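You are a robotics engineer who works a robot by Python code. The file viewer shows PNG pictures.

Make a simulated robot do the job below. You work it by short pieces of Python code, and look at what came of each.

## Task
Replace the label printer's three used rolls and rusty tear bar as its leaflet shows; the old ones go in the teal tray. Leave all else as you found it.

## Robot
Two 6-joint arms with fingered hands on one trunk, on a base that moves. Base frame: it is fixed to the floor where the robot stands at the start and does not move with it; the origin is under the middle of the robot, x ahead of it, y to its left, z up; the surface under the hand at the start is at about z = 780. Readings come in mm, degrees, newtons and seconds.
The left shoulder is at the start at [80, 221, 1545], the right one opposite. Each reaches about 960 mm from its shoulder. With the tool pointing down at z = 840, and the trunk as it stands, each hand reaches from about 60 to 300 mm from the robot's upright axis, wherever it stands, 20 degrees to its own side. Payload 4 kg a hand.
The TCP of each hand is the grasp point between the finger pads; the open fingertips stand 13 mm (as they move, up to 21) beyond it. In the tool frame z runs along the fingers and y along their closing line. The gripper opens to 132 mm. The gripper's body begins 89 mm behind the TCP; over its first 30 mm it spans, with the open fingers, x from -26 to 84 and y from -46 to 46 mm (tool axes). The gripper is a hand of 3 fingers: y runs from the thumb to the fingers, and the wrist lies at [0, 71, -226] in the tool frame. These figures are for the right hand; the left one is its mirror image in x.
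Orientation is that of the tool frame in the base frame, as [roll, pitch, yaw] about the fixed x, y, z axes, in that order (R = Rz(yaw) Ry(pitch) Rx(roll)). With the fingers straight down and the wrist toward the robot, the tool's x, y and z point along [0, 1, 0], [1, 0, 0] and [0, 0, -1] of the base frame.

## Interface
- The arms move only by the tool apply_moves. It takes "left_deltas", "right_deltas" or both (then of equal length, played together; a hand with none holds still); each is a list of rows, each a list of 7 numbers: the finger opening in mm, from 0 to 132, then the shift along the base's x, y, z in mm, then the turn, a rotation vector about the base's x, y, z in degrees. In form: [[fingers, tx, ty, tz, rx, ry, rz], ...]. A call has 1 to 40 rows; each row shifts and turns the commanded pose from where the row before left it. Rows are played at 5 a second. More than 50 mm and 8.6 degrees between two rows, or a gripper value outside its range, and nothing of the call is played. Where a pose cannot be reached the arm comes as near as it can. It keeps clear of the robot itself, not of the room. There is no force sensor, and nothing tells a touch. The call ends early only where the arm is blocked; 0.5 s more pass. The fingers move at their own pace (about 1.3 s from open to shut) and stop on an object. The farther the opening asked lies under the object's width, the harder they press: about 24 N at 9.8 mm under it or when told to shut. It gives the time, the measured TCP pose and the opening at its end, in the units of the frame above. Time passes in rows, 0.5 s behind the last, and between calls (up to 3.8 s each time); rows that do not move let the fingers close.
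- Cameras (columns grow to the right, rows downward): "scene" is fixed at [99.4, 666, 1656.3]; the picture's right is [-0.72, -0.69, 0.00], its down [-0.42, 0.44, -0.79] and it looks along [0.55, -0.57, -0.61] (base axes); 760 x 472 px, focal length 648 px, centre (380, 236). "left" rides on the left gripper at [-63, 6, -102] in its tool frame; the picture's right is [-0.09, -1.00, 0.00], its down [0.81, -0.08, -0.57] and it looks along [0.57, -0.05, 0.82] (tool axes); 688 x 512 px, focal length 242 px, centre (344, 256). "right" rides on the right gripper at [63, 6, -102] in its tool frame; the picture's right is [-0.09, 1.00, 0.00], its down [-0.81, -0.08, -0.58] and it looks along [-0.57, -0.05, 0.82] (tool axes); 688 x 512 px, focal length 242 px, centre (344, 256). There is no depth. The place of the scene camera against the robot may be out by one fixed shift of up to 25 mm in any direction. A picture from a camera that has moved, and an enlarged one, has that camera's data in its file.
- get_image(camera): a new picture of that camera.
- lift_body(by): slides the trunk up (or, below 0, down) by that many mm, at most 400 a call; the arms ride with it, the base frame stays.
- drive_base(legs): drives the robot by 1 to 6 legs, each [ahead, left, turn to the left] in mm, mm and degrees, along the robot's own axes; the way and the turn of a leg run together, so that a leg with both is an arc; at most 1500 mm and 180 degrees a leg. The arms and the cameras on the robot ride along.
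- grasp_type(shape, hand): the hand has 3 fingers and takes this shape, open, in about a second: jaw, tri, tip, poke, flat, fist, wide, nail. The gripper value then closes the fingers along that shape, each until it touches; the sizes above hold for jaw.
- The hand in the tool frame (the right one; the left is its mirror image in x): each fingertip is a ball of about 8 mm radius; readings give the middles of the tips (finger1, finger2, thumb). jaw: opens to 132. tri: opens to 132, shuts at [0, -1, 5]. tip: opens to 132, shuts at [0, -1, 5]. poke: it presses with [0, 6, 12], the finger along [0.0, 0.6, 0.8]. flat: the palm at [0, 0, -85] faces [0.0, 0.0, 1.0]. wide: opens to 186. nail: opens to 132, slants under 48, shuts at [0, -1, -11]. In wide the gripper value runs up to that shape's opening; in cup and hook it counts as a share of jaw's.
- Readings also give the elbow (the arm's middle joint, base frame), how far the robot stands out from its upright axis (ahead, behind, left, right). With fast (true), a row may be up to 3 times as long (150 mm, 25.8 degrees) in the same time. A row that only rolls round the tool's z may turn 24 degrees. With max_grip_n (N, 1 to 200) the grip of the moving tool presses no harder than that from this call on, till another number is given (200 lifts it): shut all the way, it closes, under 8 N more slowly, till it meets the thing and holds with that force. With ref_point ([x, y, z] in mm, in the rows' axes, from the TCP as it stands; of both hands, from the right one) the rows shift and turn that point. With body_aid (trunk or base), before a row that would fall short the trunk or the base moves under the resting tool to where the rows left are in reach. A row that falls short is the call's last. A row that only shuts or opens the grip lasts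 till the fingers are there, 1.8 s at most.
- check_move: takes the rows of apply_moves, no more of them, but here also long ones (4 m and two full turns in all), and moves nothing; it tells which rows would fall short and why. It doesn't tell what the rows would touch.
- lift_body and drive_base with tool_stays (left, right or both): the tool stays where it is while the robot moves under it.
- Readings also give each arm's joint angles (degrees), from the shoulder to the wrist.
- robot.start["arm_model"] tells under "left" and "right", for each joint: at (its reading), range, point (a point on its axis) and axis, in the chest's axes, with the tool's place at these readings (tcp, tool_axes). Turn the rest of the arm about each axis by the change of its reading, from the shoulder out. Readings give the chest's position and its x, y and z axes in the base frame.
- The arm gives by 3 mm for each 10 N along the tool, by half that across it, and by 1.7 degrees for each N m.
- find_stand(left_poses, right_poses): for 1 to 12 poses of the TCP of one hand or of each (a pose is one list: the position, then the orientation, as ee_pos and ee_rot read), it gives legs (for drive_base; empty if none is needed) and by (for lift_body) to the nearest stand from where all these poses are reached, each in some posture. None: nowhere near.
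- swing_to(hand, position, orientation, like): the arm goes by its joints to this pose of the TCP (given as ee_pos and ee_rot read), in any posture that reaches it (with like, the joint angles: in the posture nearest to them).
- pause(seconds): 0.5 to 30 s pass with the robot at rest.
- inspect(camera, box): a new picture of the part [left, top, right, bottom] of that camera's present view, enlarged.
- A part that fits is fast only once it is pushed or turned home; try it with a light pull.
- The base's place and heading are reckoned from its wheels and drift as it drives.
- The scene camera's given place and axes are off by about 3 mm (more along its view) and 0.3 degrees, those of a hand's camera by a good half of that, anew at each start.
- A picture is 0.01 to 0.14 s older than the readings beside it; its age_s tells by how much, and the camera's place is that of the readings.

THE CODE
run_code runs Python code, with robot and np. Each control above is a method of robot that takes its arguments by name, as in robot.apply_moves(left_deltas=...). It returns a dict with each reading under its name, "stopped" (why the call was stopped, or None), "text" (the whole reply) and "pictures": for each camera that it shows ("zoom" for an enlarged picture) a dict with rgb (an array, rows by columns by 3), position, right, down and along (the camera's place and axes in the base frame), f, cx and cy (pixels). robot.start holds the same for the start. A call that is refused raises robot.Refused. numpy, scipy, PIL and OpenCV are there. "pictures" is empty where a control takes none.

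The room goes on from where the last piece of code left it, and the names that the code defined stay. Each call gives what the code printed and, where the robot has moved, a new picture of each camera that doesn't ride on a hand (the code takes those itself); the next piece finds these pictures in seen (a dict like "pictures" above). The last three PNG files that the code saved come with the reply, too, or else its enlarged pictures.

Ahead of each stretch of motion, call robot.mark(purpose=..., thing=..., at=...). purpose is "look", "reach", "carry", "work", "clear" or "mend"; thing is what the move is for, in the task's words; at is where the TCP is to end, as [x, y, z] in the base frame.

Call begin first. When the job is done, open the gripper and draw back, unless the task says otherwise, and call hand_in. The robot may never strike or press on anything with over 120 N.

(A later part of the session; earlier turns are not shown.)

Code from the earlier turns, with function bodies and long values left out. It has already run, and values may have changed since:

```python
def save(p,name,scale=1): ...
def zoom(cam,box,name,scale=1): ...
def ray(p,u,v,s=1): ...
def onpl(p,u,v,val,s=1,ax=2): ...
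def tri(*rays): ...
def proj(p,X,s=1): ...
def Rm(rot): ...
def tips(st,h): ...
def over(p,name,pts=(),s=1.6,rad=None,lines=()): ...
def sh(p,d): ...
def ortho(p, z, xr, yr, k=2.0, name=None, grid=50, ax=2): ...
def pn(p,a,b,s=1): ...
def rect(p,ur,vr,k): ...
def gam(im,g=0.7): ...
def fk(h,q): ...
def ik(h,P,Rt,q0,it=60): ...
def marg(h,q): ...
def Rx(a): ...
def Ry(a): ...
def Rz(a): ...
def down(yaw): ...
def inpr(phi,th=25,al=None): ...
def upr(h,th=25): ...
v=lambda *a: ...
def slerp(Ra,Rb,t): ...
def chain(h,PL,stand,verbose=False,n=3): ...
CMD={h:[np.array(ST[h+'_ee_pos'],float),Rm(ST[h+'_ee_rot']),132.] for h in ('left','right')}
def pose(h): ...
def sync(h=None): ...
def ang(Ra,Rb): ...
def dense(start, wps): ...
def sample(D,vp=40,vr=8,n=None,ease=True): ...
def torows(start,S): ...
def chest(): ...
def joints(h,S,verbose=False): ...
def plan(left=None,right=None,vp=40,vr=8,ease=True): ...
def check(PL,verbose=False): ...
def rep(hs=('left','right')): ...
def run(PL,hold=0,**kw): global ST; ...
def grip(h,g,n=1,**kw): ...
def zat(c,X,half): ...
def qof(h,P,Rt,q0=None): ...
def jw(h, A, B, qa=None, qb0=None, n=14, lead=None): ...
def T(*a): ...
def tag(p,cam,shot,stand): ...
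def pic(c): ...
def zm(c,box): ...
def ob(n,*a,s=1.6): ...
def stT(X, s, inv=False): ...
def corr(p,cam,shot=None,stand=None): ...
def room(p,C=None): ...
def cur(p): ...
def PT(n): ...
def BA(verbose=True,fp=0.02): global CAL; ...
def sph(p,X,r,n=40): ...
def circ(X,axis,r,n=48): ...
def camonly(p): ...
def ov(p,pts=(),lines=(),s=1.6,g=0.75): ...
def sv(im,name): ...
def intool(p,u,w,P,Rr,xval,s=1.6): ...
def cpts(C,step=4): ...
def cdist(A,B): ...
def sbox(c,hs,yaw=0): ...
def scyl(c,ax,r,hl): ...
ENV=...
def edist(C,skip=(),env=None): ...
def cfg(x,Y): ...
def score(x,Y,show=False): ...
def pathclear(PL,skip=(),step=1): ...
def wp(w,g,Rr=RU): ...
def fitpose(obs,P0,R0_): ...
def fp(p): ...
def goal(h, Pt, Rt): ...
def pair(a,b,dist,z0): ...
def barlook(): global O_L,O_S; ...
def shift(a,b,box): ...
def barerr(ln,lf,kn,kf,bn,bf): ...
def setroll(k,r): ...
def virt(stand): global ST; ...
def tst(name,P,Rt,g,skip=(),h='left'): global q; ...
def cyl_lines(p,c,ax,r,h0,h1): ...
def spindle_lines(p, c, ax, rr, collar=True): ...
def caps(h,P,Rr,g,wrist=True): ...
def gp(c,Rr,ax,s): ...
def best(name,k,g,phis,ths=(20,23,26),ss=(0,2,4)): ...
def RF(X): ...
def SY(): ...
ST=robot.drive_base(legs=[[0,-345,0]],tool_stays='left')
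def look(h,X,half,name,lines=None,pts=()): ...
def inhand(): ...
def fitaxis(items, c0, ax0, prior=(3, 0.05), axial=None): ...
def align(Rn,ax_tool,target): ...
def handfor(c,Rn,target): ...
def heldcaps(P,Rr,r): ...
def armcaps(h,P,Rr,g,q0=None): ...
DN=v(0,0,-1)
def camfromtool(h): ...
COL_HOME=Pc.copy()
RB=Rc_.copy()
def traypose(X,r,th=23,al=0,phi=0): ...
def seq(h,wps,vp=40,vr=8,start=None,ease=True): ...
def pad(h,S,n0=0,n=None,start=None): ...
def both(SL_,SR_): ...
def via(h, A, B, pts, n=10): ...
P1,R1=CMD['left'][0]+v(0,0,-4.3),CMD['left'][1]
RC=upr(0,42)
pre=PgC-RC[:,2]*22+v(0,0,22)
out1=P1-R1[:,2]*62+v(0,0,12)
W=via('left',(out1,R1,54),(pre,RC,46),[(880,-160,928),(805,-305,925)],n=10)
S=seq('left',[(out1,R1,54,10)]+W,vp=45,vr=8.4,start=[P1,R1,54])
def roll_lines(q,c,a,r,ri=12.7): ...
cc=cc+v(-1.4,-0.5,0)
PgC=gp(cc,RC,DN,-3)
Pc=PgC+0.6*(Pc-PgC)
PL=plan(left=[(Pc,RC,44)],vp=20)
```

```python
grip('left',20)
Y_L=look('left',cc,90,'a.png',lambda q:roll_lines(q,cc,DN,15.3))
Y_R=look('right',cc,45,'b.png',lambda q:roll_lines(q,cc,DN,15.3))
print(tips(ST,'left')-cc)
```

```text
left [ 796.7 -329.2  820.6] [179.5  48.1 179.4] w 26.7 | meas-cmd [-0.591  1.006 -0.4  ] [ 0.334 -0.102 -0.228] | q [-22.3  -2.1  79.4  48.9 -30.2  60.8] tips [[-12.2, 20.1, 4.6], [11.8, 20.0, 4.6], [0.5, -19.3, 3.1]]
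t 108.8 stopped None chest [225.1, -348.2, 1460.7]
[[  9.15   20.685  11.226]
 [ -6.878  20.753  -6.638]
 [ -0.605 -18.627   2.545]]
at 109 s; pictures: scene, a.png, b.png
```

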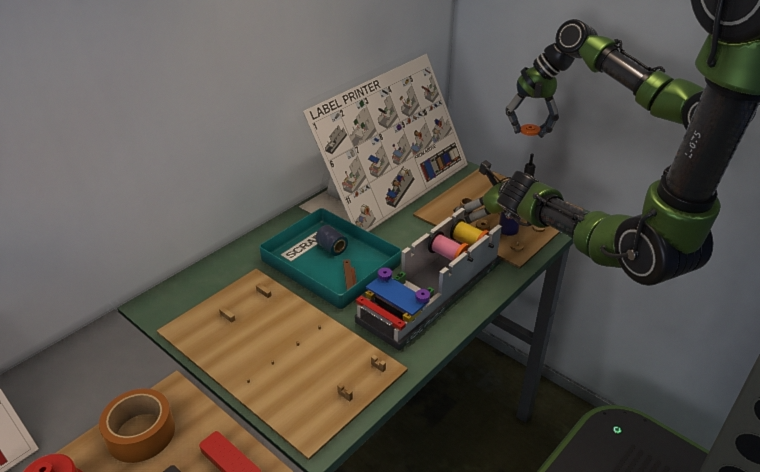

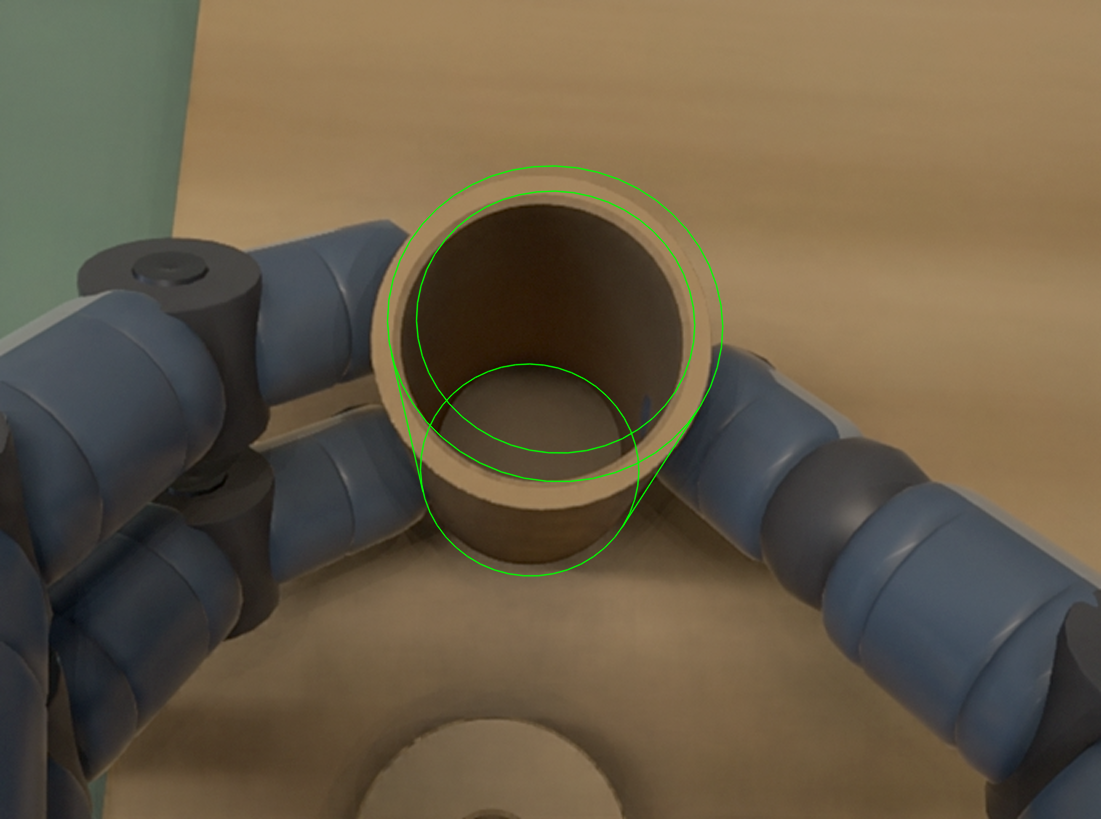

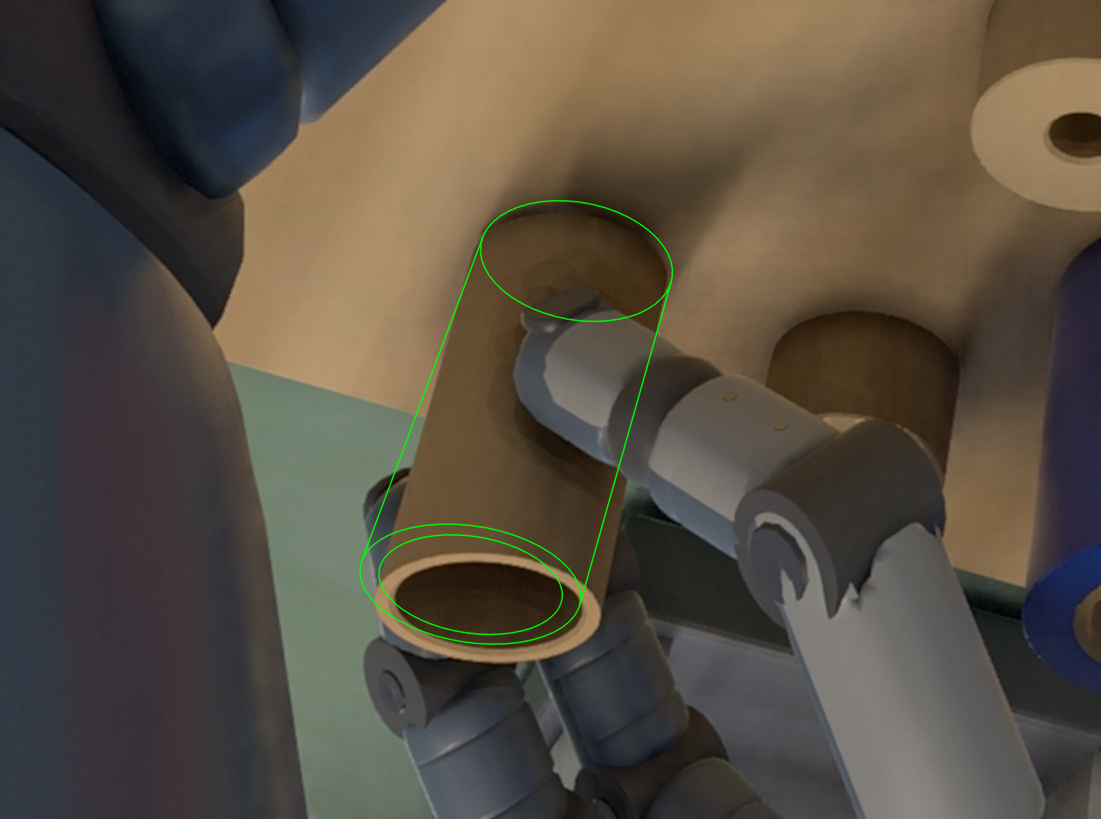

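```python
qL,qR=camonly(Y_L),camonly(Y_R)
it=[(qL,371,340,'circ',-27.7,15.3),(qL,712,345,'circ',-27.7,15.3),(qL,540,175,'circ',-27.7,15.3),(qL,545,509,'circ',-27.7,15.3),(qL,530,564,'circ',27.7,15.3),
(qR,376,600,'circ',-27.7,15.3),(qR,602,617,'circ',-27.7,15.3),(qR,475,553,'circ',-27.7,15.3),(qR,505,663,'circ',-27.7,15.3),(qR,575,208,'circ',27.7,15.3),(qR,670,285,'sil',0,15.3),(qR,478,265,'sil',0,15.3)]
c,a,res=fitaxis(it,cc,DN);print(c-cc,a,res.round(1))
P,Rr=pose('left');SP=(Rr.T@(c-P),Rr.T@a);print(SP);HELD=[(15.3,False)]
ENV.pop('core')
SPN=v(754.6,-510.9,847.6)   # seated spindle centre, reading frame
Ph,Rh=handfor(SPN+v(0,0,57.3+27.7+7),upr(-45,42),DN)
P0,R0_=CMD['left'][0],CMD['left'][1]
up=P0+v(0,0,45)
W=via('left',(up,R0_,20),(Ph+v(0,0,6),Rh,20),[(790,-385,925),(768,-470,952)],n=8)
S=seq('left',[(P0+v(0,0,12),R0_,20),(up,R0_,20,15)]+W+[(Ph,Rh,20)],vp=32,vr=8)
PL={'left':S};check(PL);pathclear({'left':S[1:]},skip=())
for s in S: print(s[0].round(0),end=' ')
```

```text
[-1.223 -0.371  1.802] [ 0.059 -0.056 -0.997] [-0.6 -2.3  3.5 -0.5 -7.2 -4.1  7.4  0.6  7.   1.1  0.3 -5.4]
(array([ 1.594, -1.051,  3.153]), array([ 0.702, -0.061,  0.709]))
left 10 rows; min margin 41.4 end [-30.569  10.171  87.524  49.202 -73.394  53.015]
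every row is in reach
left fingertips at the last pose, as now bent (base frame): [[776.0, -504.0, 948.0], [765.0, -491.0, 931.0], [741.0, -525.0, 939.0]]
{'left': (7.1, 'spindle', 'held', 8), 'arms': (np.float64(66.1), 'cam', 'ball', 8)}
[ 797. -330.  837.] [ 797. -333.  867.] [ 795. -351.  892.] [ 792. -373.  915.] [ 787. -398.  932.] [ 781. -426.  944.] [ 773. -455.  951.] [ 763. -484.  951.] [ 756. -505.  949.] [ 754. -510.  943.]
at 109 s; pictures: scene
```

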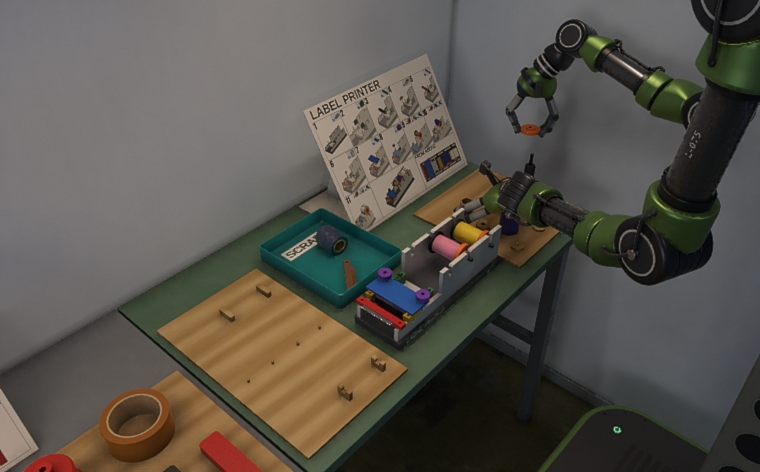

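```python
W=via('left',(up,R0_,20),(Ph+v(0,0,12),Rh,20),[(790,-385,930),(768,-470,958)],n=8)
S=seq('left',[(P0+v(0,0,12),R0_,20),(up,R0_,20,15)]+W+[(Ph,Rh,20)],vp=30,vr=8)
robot.mark(purpose='carry',thing='new brown core onto the spindle',at=list(map(float,Ph)))
run({'left':S})
c,a=inhand();print(c,a)
def sp_bare(q,c,a): return [circ(c-a*57.3,a,3.3),circ(c-a*28.5,a,10),circ(c-a*27,a,11.5),circ(c+a*27,a,23.9)]+cyl_lines(q,c,a,4,-57,-29)+cyl_lines(q,c,a,11.5,-27,27)
Y_L=look('left',c+a*40,90,'a.png',lambda q:roll_lines(q,c,a,15.3)+sp_bare(q,SPN,DN))
Y_R=look('right',c+a*40,100,'b.png',lambda q:roll_lines(q,c,a,15.3)+sp_bare(q,SPN,DN))
```

```text
left [ 754.2 -510.1  939.7] [174.9  44.6 131.2] w 25.1 | meas-cmd [-0.232 -0.564 -3.32 ] [ 0.077 -0.095 -0.114] | q [-30.9   9.4  88.4  49.1 -73.3  53.2] tips [[-12.2, 20.1, 4.6], [12.2, 19.3, 4.7], [0.4, -20.5, 3.1]]
t 111.5 stopped None chest [225.4, -348.5, 1460.7]
[ 754.371 -511.46   936.279] [ 0.002  0.001 -1.   ]
at 111 s; pictures: scene, a.png, b.png
```

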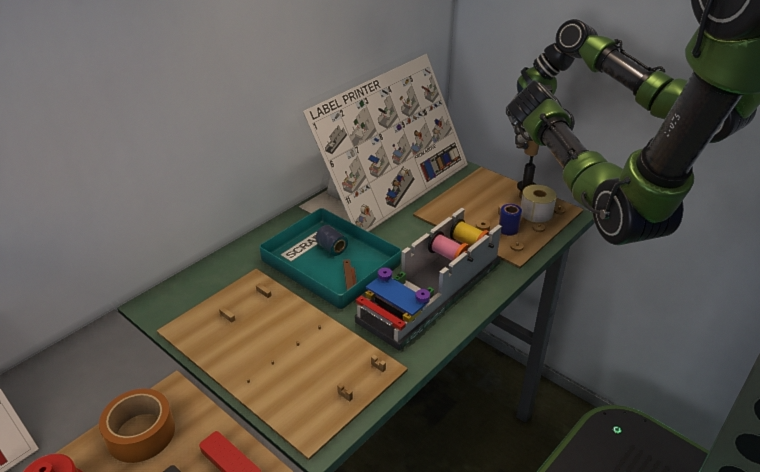

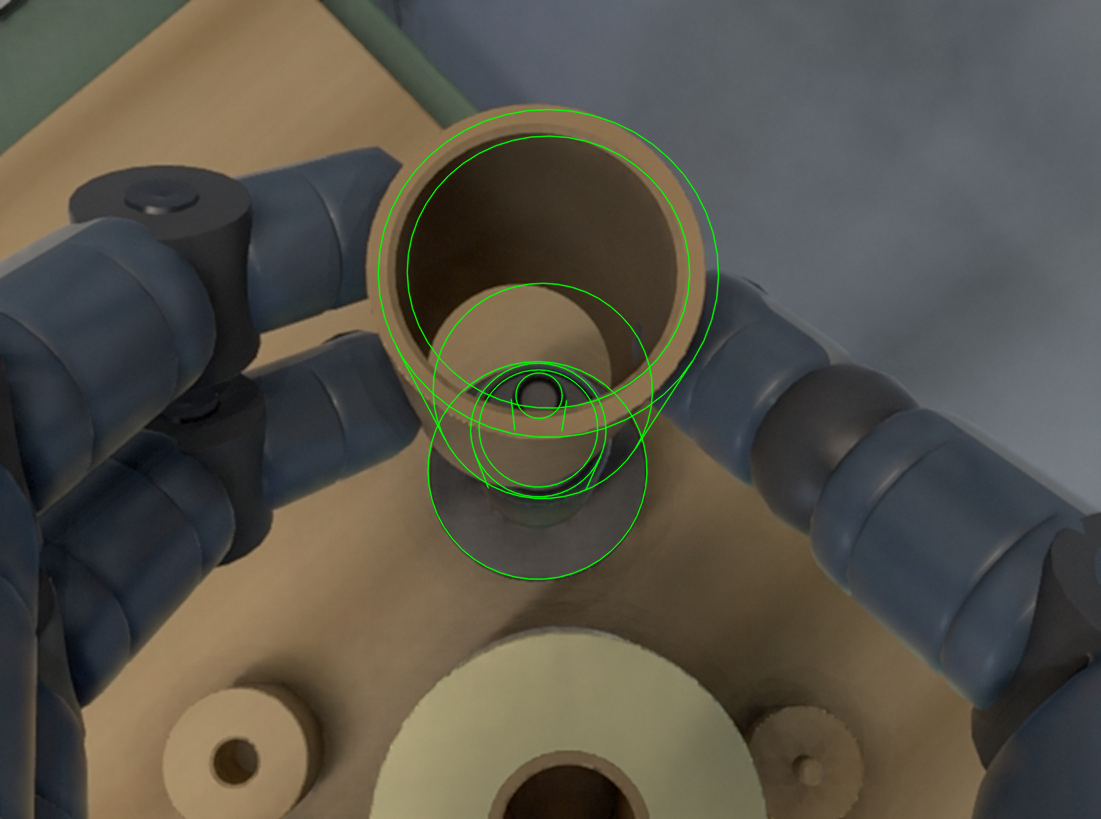

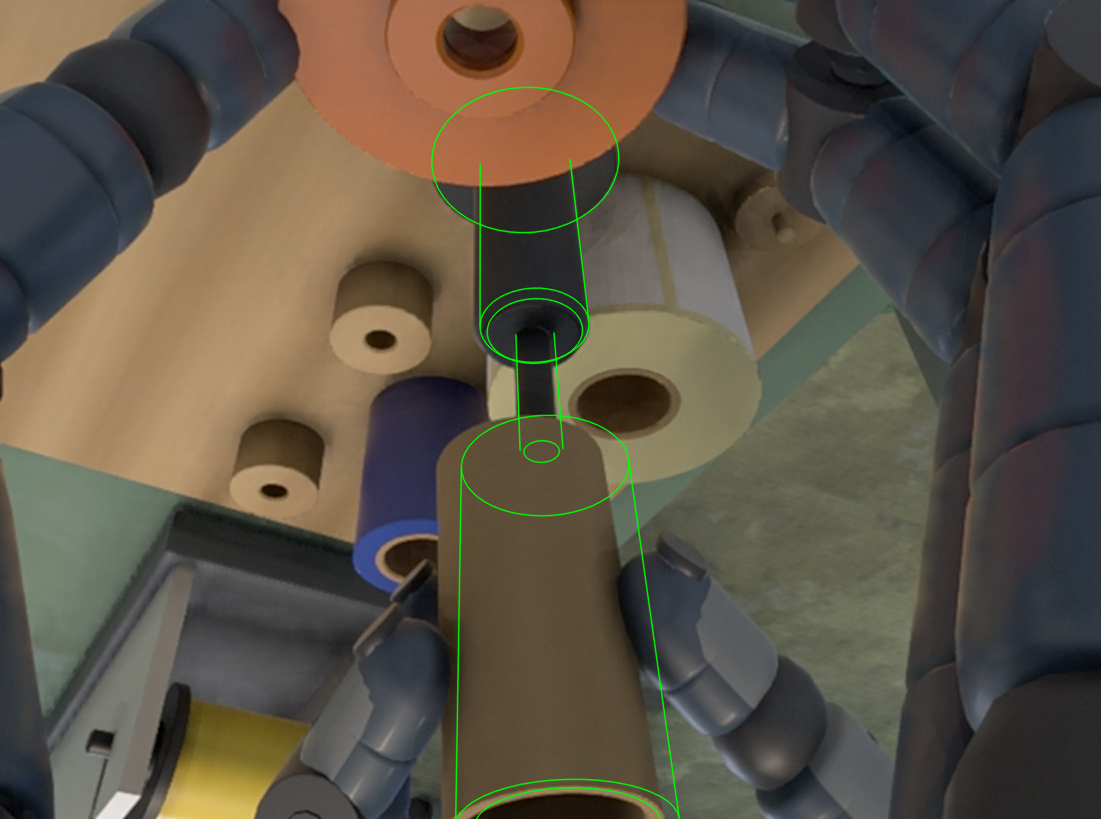

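```python
def shiftcam(q,X,u,w):
    # shift the camera so that X is seen at (u,w)
    o,d=ray(q,u,w,1.6);d=d/np.linalg.norm(d);e=(X-o)-((X-o)@d)*d;q=dict(q);q['position']=q['position']+e;return q,e
qL,e1=shiftcam(camonly(Y_L),SPN+v(0,0,57.3),539,395.5);qR,e2=shiftcam(camonly(Y_R),SPN+v(0,0,28.5),531,332);print(e1,e2)
it=[(qL,367,268,'circ',-27.7,15.3),(qL,706,275,'circ',-27.7,15.3),(qL,537,103,'circ',-27.7,15.3),(qL,537,436,'circ',-27.7,15.3),
(qL,429,365,'circ',26.7,12.9),(qL,521,284,'circ',26.7,12.9),(qL,610,365,'circ',26.7,12.9),(qL,520,489,'circ',27.7,15.3),
(qR,525,416,'circ',27.7,15.3),(qR,437,480,'sil',0,15.3),(qR,607,480,'sil',0,15.3),(qR,444,790,'sil',0,15.3),(qR,660,790,'sil',0,15.3),(qR,560,787,'circ',-27.7,15.3)]
c0,a0=inhand()
for sub in (it,it[:8]):
    c,a,res=fitaxis(sub,c0,a0);print(c-SPN,a,'bottom',c+a*27.7-SPN,res.round(1))
c,a,res=fitaxis(it,c0,a0)
sv(ov(qL,[],roll_lines(qL,c,a,15.3,12.9)+[circ(c+a*26.7,a,12.9)]),'a.png');sv(ov(qR,[],roll_lines(qR,c,a,15.3,12.9)+sp_bare(qR,SPN,DN)),'b.png')
```

```text
[ 0.069 -0.007  0.011] [-0.545 -0.424 -0.061]
[ 1.834  0.463 89.213] [ 0.049  0.015 -0.999] bottom [ 3.189  0.891 61.549] [-1.3 -1.2  0.8  0.3 -2.7  1.  -1.2  2.3  1.4  0.1 -1.2 -1.5 -1.  -0.8]
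[ 1.782  0.425 89.051] [ 0.045  0.016 -0.999] bottom [ 3.037  0.857 61.383] [-1.  -1.   1.1  0.8 -1.5  2.  -1.9  1.5]
at 111 s; pictures: a.png, b.png
```

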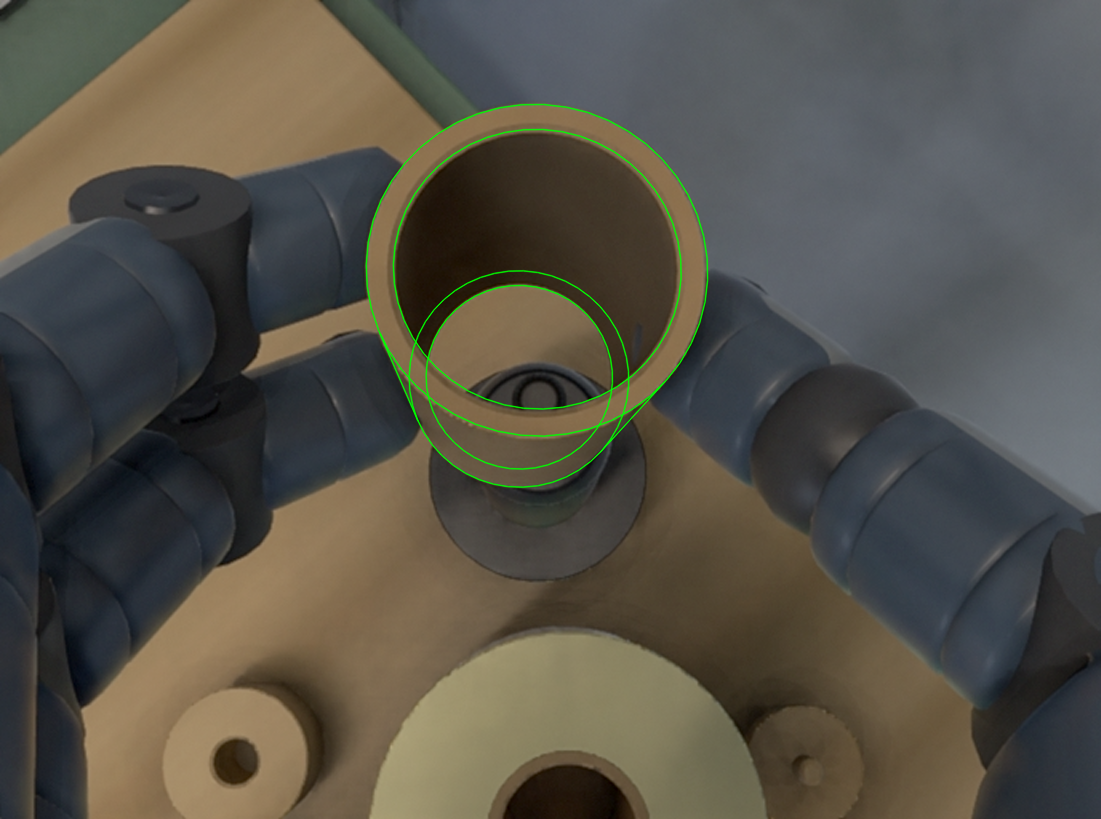

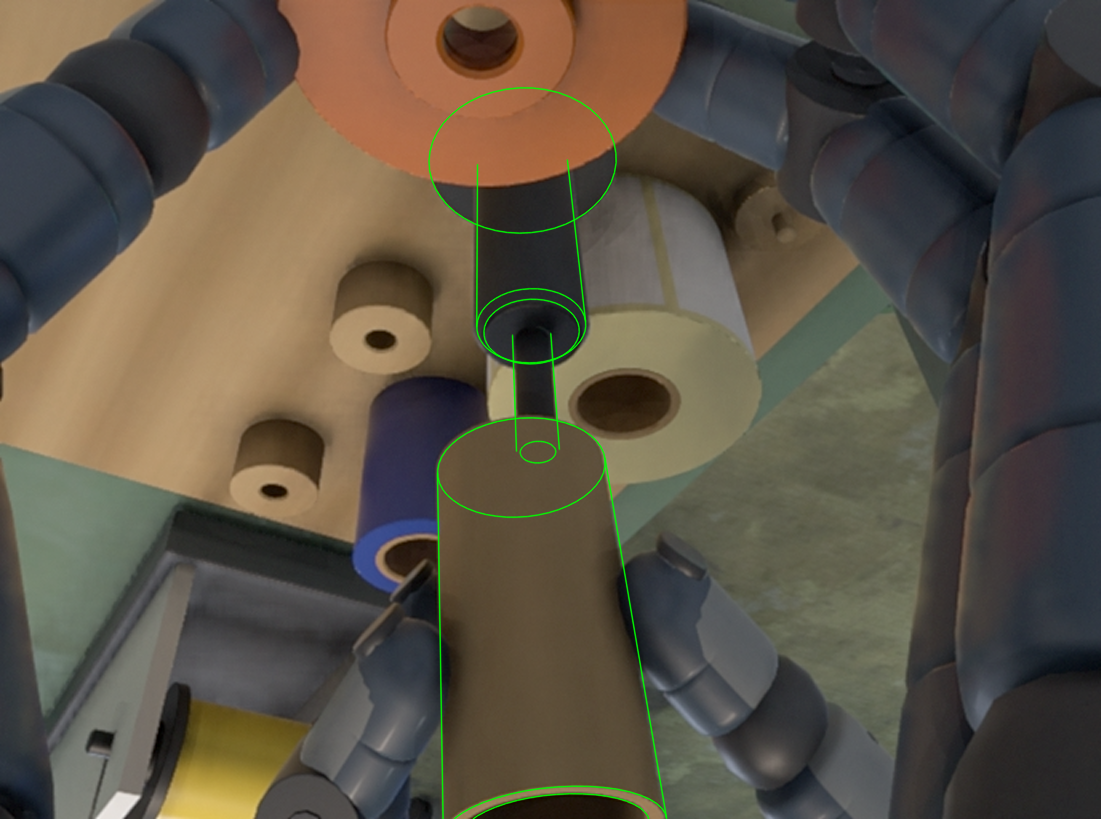

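```python
P,Rr=pose('left');SP=(Rr.T@(c-P),Rr.T@a)
Pt,Rt=handfor(SPN+v(0,0,27.7+28.5+3.5),Rr,DN);Pc,Rc_=goal('left',Pt,Rt);print(Pc-CMD['left'][0])
S=seq('left',[(Pc+v(0,0,18),Rc_,20,5),(Pc,Rc_,20)],vp=12,vr=3)
robot.mark(purpose='carry',thing='new brown core onto the spindle',at=list(map(float,Pt)))
run({'left':S})
c,a=inhand();print(c-SPN,a)
def sp_bare(q,c,a): return [circ(c-a*57.3,a,3.3),circ(c-a*28.5,a,10.3),circ(c-a*27,a,11.9),circ(c+a*27,a,23.9)]+cyl_lines(q,c,a,4,-57,-29)+cyl_lines(q,c,a,11.9,-27,27)
Y_L=look('left',c+a*10,70,'a.png',lambda q:roll_lines(q,c,a,15.3)+sp_bare(q,SPN,DN)[:1]+sp_bare(q,SPN,DN)[3:4])
Y_R=look('right',c+a*20,100,'b.png',lambda q:roll_lines(q,c,a,15.3)+sp_bare(q,SPN,DN))
```

```text
[ -1.69   -0.417 -29.412]
left [ 753.7 -509.4  912.8] [178.4  43.5 133.7] w 25.1 | meas-cmd [ 0.958  0.553 -0.807] [ 0.072 -0.302 -0.048] | q [-30.2  10.3  82.8  51.8 -71.7  50.5] tips [[-11.9, 18.5, 5.3], [12.2, 19.3, 4.7], [0.4, -20.5, 3.1]]
t 112.4 stopped None chest [225.4, -348.6, 1460.7]
[ 1.201  1.12  62.22 ] [ 0.004  0.    -1.   ]
at 112 s; pictures: scene, a.png, b.png
```

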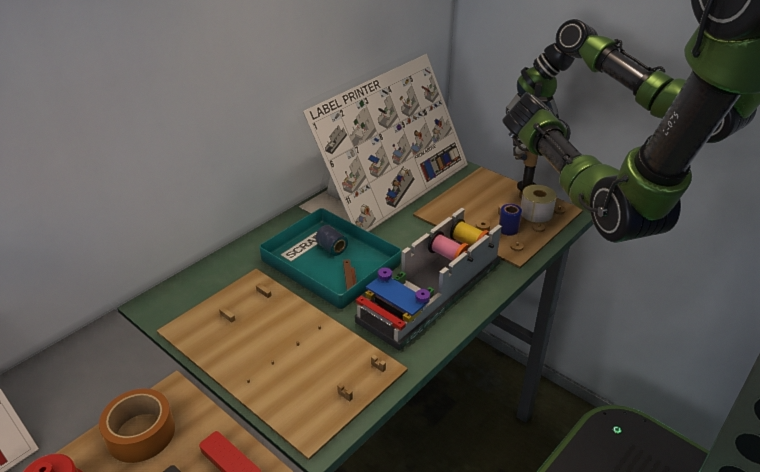

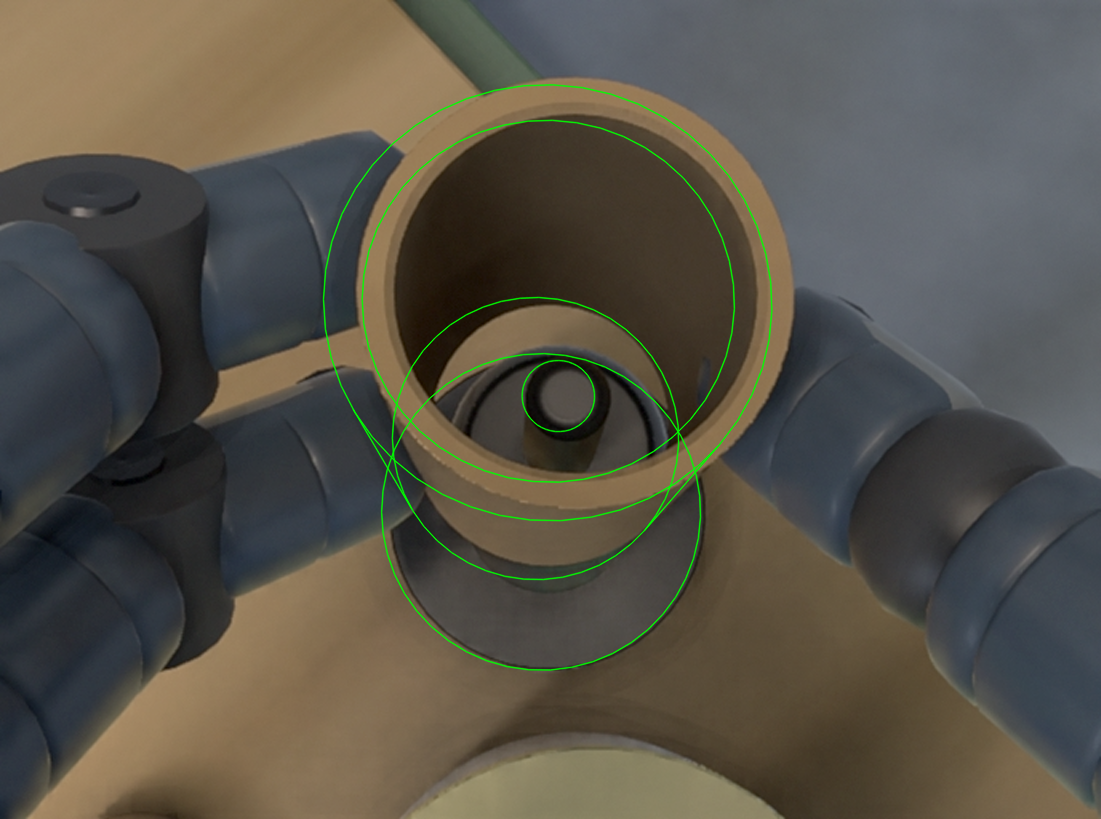

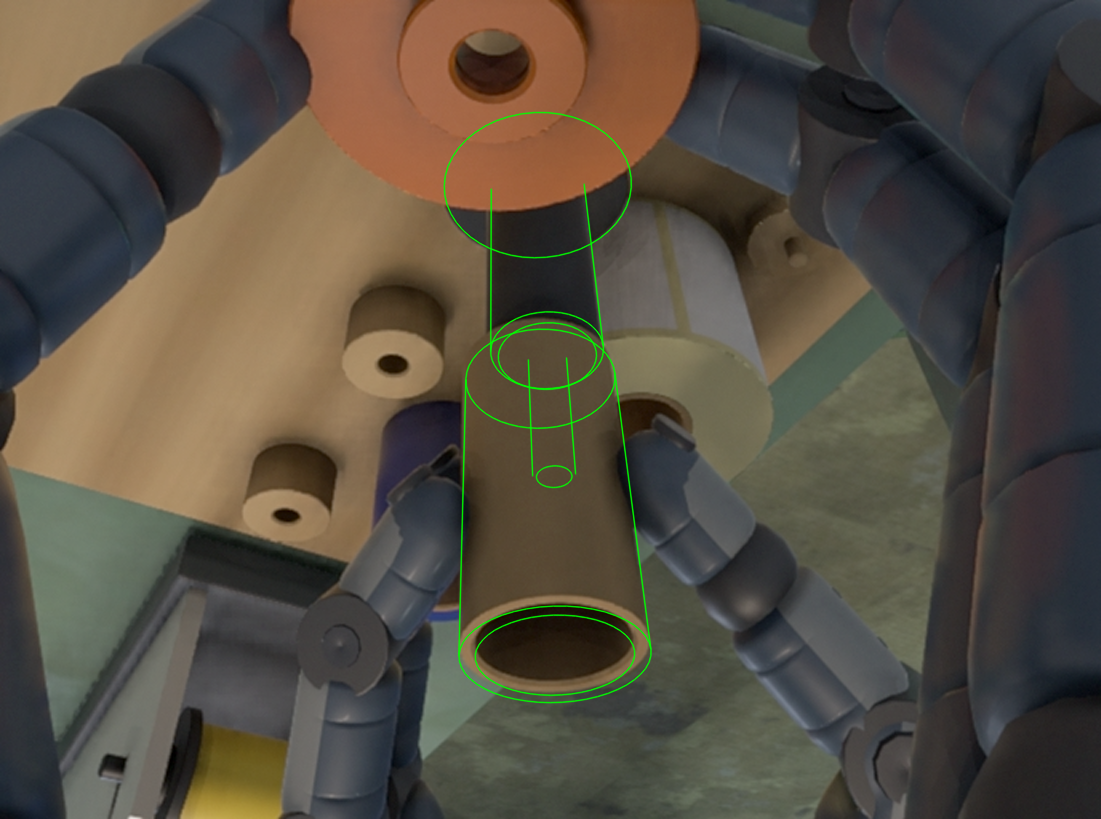

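```python
def Mcam(q): return np.array([q['right'],q['down'],q['along']]).T
def tocam(q,c,a): M=Mcam(q);return M.T@(c-q['position']),M.T@a
def fromcam(q,S): M=Mcam(q);return q['position']+M@S[0],M@S[1]
c_,a_,_=fitaxis(it,c0,a0);SPC=tocam(qL,c_,a_)
qL,e1=shiftcam(camonly(Y_L),SPN+v(0,0,57.3),567,396);print(e1)
c,a=fromcam(qL,SPC);print(c-SPN,a,'bottom',c+a*27.7-SPN)
sv(ov(qL,[],roll_lines(qL,c,a,15.3,12.9)+[circ(c+a*26.7,a,12.9)]+sp_bare(qL,SPN,DN)[:4]),'a.png')
qR=camonly(Y_R)
sv(ov(qR,[],roll_lines(qR,c,a,15.3,12.9)+sp_bare(qR,SPN,DN)),'b.png')
```

```text
[ 0.582  0.593 -0.02 ]
[ 1.711 -0.564 60.56 ] [ 0.005  0.004 -1.   ] bottom [ 1.842 -0.466 32.862]
at 112 s; pictures: a.png, b.png
```

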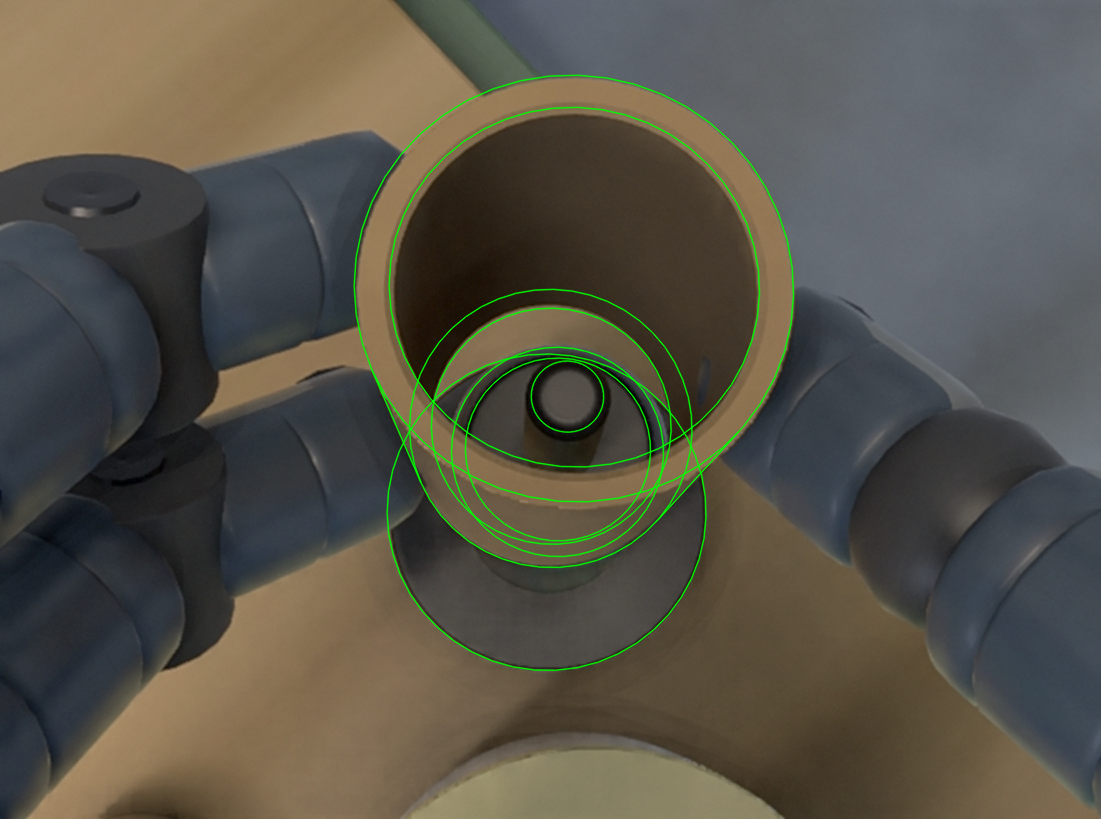

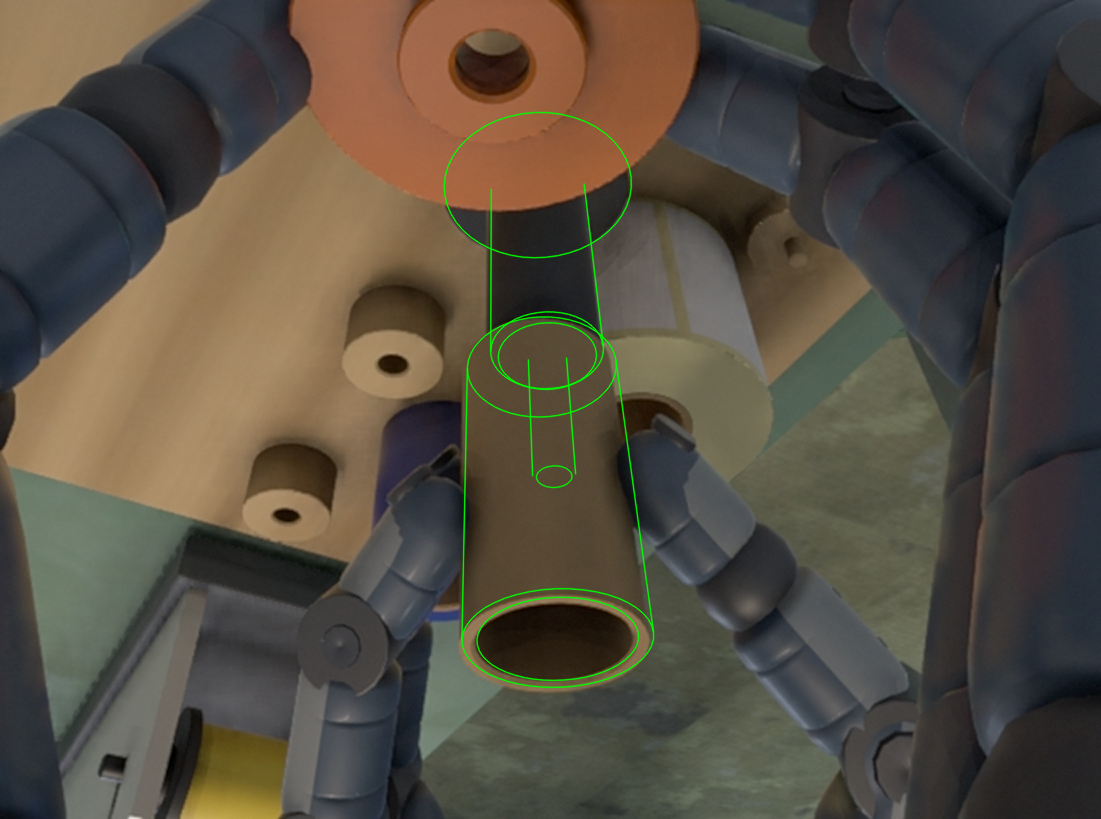

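```python
Pc=CMD['left'][0]+v(-1.7,0.4,0);Rc_=CMD['left'][1]
S=[[Pc+v(0,0,-z),Rc_,20] for z in (1.5,5,10,19,31,43,53,58.5)]
pathclear({'left':S},skip=('spindle','sock3'))
robot.mark(purpose='carry',thing='new brown core onto the spindle',at=list(map(float,S[-1][0])))
run({'left':S})
Y_L=zat('left',SPN+v(0,0,10),90);qL=camonly(Y_L);c,a=fromcam(qL,SPC);print(c-SPN,a)
sv(ov(qL,[],roll_lines(qL,c,a,15.3,12.9)+sp_bare(qL,SPN,DN)[:1]+sp_bare(qL,SPN,DN)[3:4]),'a.png')
Y_R=look('right',SPN+v(0,0,15),80,'b.png',lambda q:roll_lines(q,c,a,15.3)+sp_bare(q,SPN,DN)[:1]+sp_bare(q,SPN,DN)[3:4])
```

```text
{'left': (18.1, 'white', 'held', 5), 'arms': (np.float64(65.3), 'cam', 'ball', 0)}
left [ 749.9 -512.1  854.2] [178.4  43.5 133.7] w 25.1 | meas-cmd [-1.142 -2.547 -0.907] [ 0.072 -0.302 -0.048] | q [-30.5  11.4  71.6  55.  -65.4  41.9] tips [[-11.9, 18.5, 5.3], [12.2, 19.3, 4.7], [0.4, -20.5, 3.1]]
t 114.6 stopped None chest [225.5, -348.6, 1460.7]
[-2.744 -0.942  3.193] [ 0.004  0.003 -1.   ]
at 115 s; pictures: scene, a.png, b.png
```

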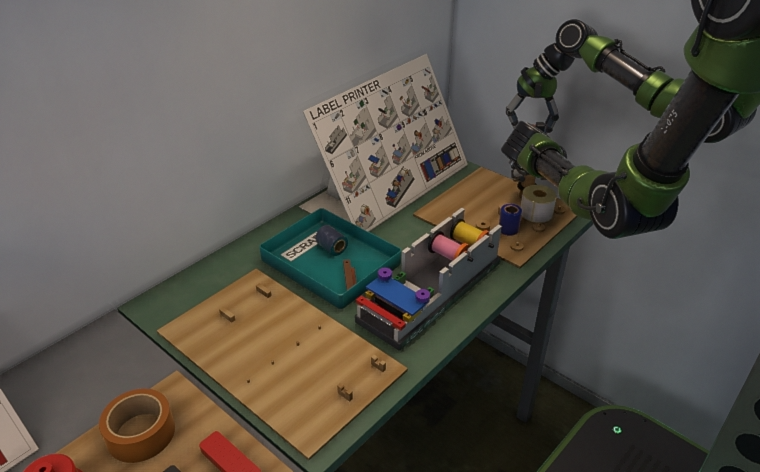

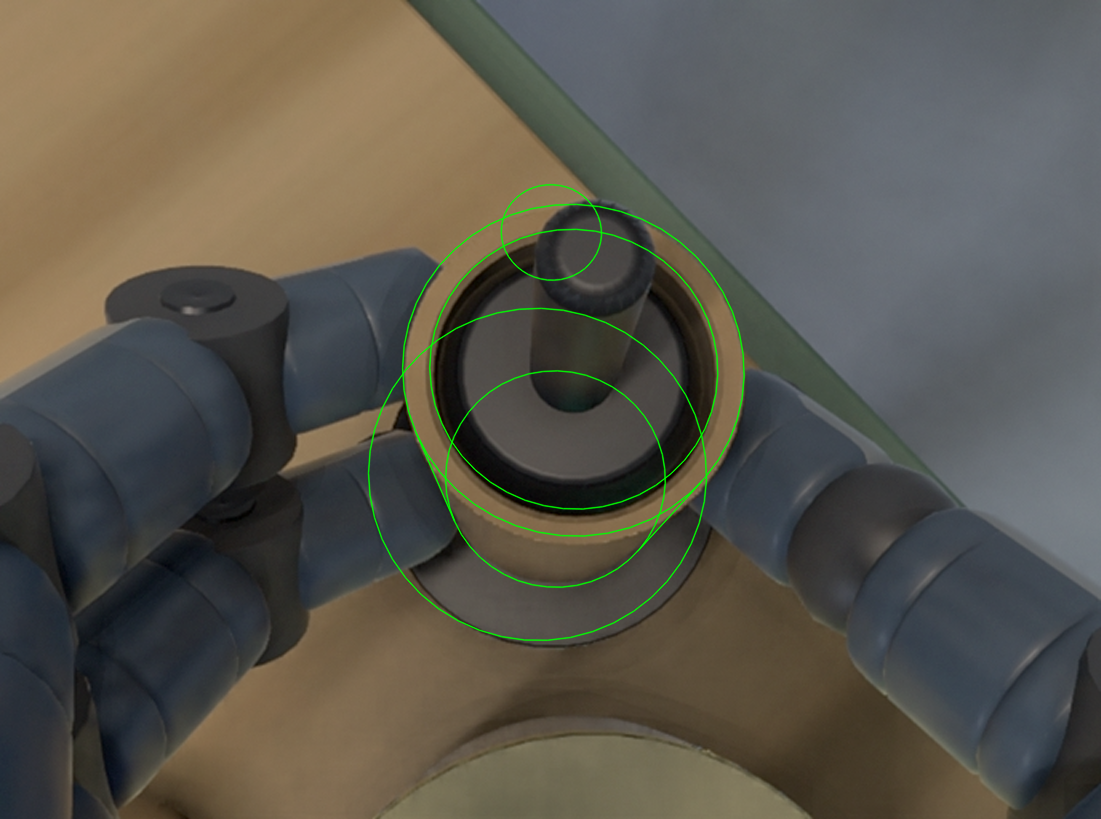

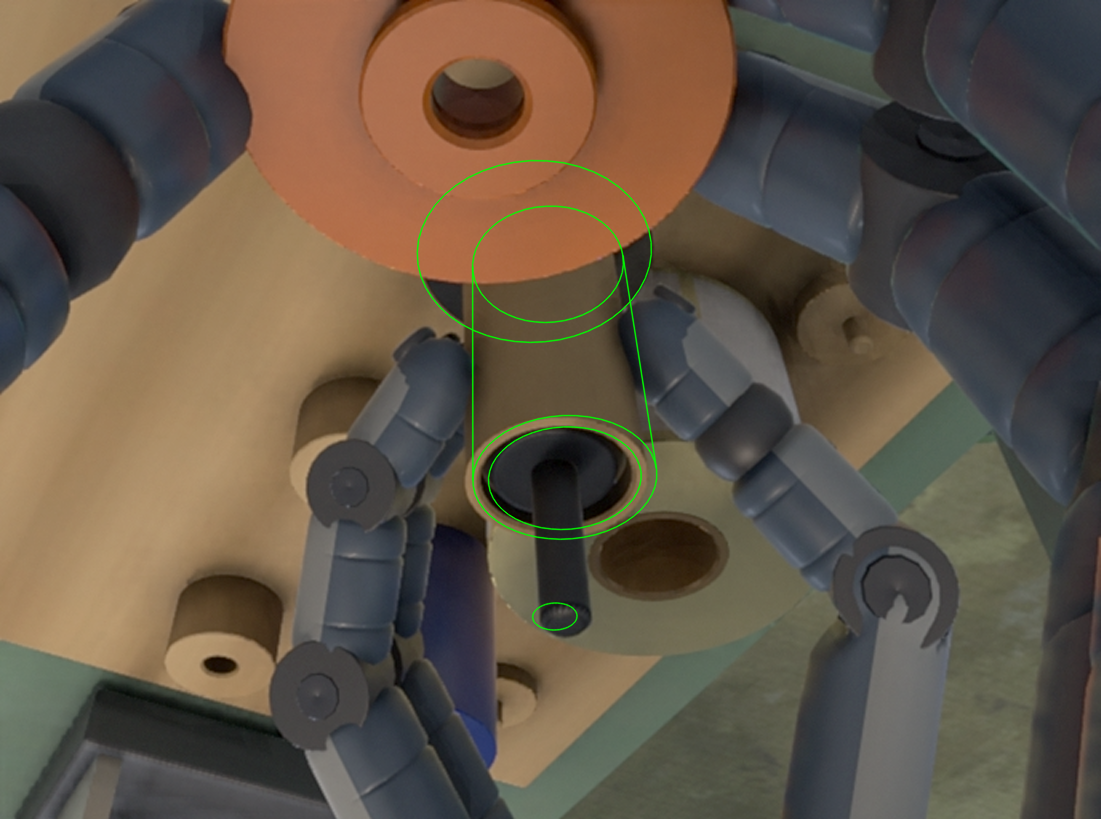

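```python
HELD=[None]
RA=upr(-45,23);PA_=gp(SPN+v(0,0,0.7),RA,DN,2.0)
P0,R0_=CMD['left'][0],CMD['left'][1]
SA=[[P0+v(0.8,0.5,-1),R0_,42]]+seq('left',[(PA_,RA,42)],vp=10,vr=7,start=[P0+v(0.8,0.5,-1),R0_,42])
dS=SPN-v(755.4,-510.5,847.6);print(dS,COL_HOME)
CH=COL_HOME+v(dS[0],dS[1],0)*0.7
SB=seq('right',[(CH+v(0,0,44)+RB[:,0]*50,RB,30,20),(CH+v(0,0,44)+RB[:,0]*4,RB,30,8),(CH+v(0,0,33),RB,30)],vp=25)
PL=both(SA,pad('right',SB,2));check(PL);pathclear(PL,skip=('spindle','sock3'))
pathclear({'left':[SA[-1]],'right':[[CH,RB,42]]},skip=('spindle','sock3'))
```

```text
[-0.8 -0.4  0. ] [ 758.583 -510.124  884.757]
left 8 rows; min margin 49.3 end [-27.529   9.02   59.358  83.009 -56.34    0.535]
right 8 rows; min margin 24.8 end [ -2.572   3.374 102.031  21.169 -71.359 147.136]
every row is in reach
left fingertips at the last pose, as now bent (base frame): [[772.0, -501.0, 856.0], [765.0, -495.0, 834.0], [739.0, -525.0, 846.0]]
right fingertips at the last pose, as now bent (base frame): [[742.0, -537.0, 914.0], [729.0, -516.0, 915.0], [781.0, -495.0, 915.0]]
{'left': (11.4, 'white', 'th_pip', 5), 'right': (44.1, 'roomwall', 'wrist', 0), 'arms': (np.float64(35.3), 'fb_dip', 'th_dist', 7)}
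{'left': (11.4, 'white', 'th_pip', 0), 'right': (34.1, 'white', 'fb_dist', 0), 'arms': (np.float64(6.1), 'fb_dist', 'th_dist', 0)}
at 115 s; pictures: scene
```

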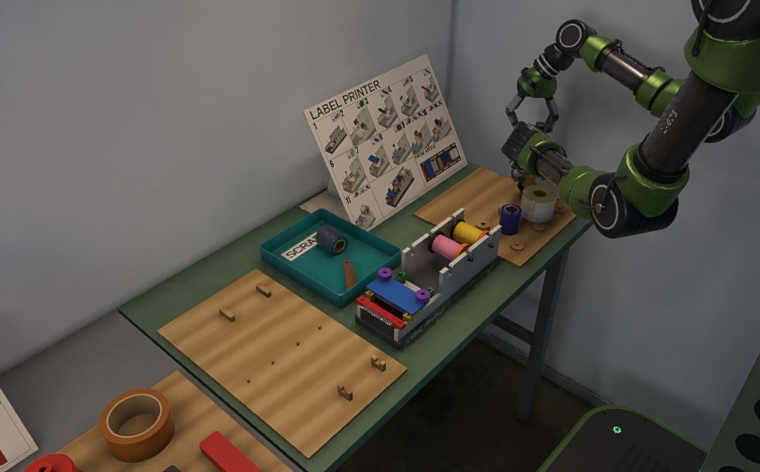

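```python
SA=[[P0,R0_,42]]+seq('left',[(PA_,RA,42)],vp=10,vr=7,start=[P0,R0_,42])
PL=both(SA,pad('right',SB,2))
robot.mark(purpose='carry',thing='orange collar back onto the spindle',at=list(map(float,CH+v(0,0,33))))
run(PL)
def collar_lines(q,cc,a): return [circ(cc-a*3.75,a,23.9),circ(cc+a*3.75,a,23.9),circ(cc-a*6.75,a,11),circ(cc-a*6.75,a,5)]
CC=SPN+v(0,0,32.75+33)
Z_L=look('left',SPN+v(0,0,55),120,'a.png',lambda q:collar_lines(q,CC,DN)+sp_bare(q,SPN,DN)[:2])
Z_R=look('right',SPN+v(0,0,55),85,'b.png',lambda q:collar_lines(q,CC,DN)+sp_bare(q,SPN,DN)[:1]+sp_bare(q,SPN,DN)[3:4])
Z_S=look('scene',SPN+v(0,0,55),40,'c.png')
```

```text
left [ 752.2 -508.1  846.8] [-179.9   66.7  134.8] w 43.1 | meas-cmd [-0.122  0.522 -0.868] [ 0.185  0.24  -0.292] | q [-27.7   8.2  60.9  82.3 -56.4   1.4] tips [[-12.1, 29.6, 4.7], [11.7, 27.2, 4.8], [-0.1, -29.5, 3.5]]
right [ 756.3 -509.9  920. ] [179.8   0.  -54.9] w 41.1 | meas-cmd [-1.723  0.504  2.243] [-0.115  0.164  0.2  ] | q [ -2.5   2.6 103.6  21.2 -72.1 147.2] tips [[11.8, 28.7, 5.1], [-11.5, 27.5, 3.4], [-0.4, -28.5, 3.3]]
t 117.8 stopped None chest [225.0, -348.2, 1460.7]
at 118 s; pictures: scene, a.png, b.png, c.png
```

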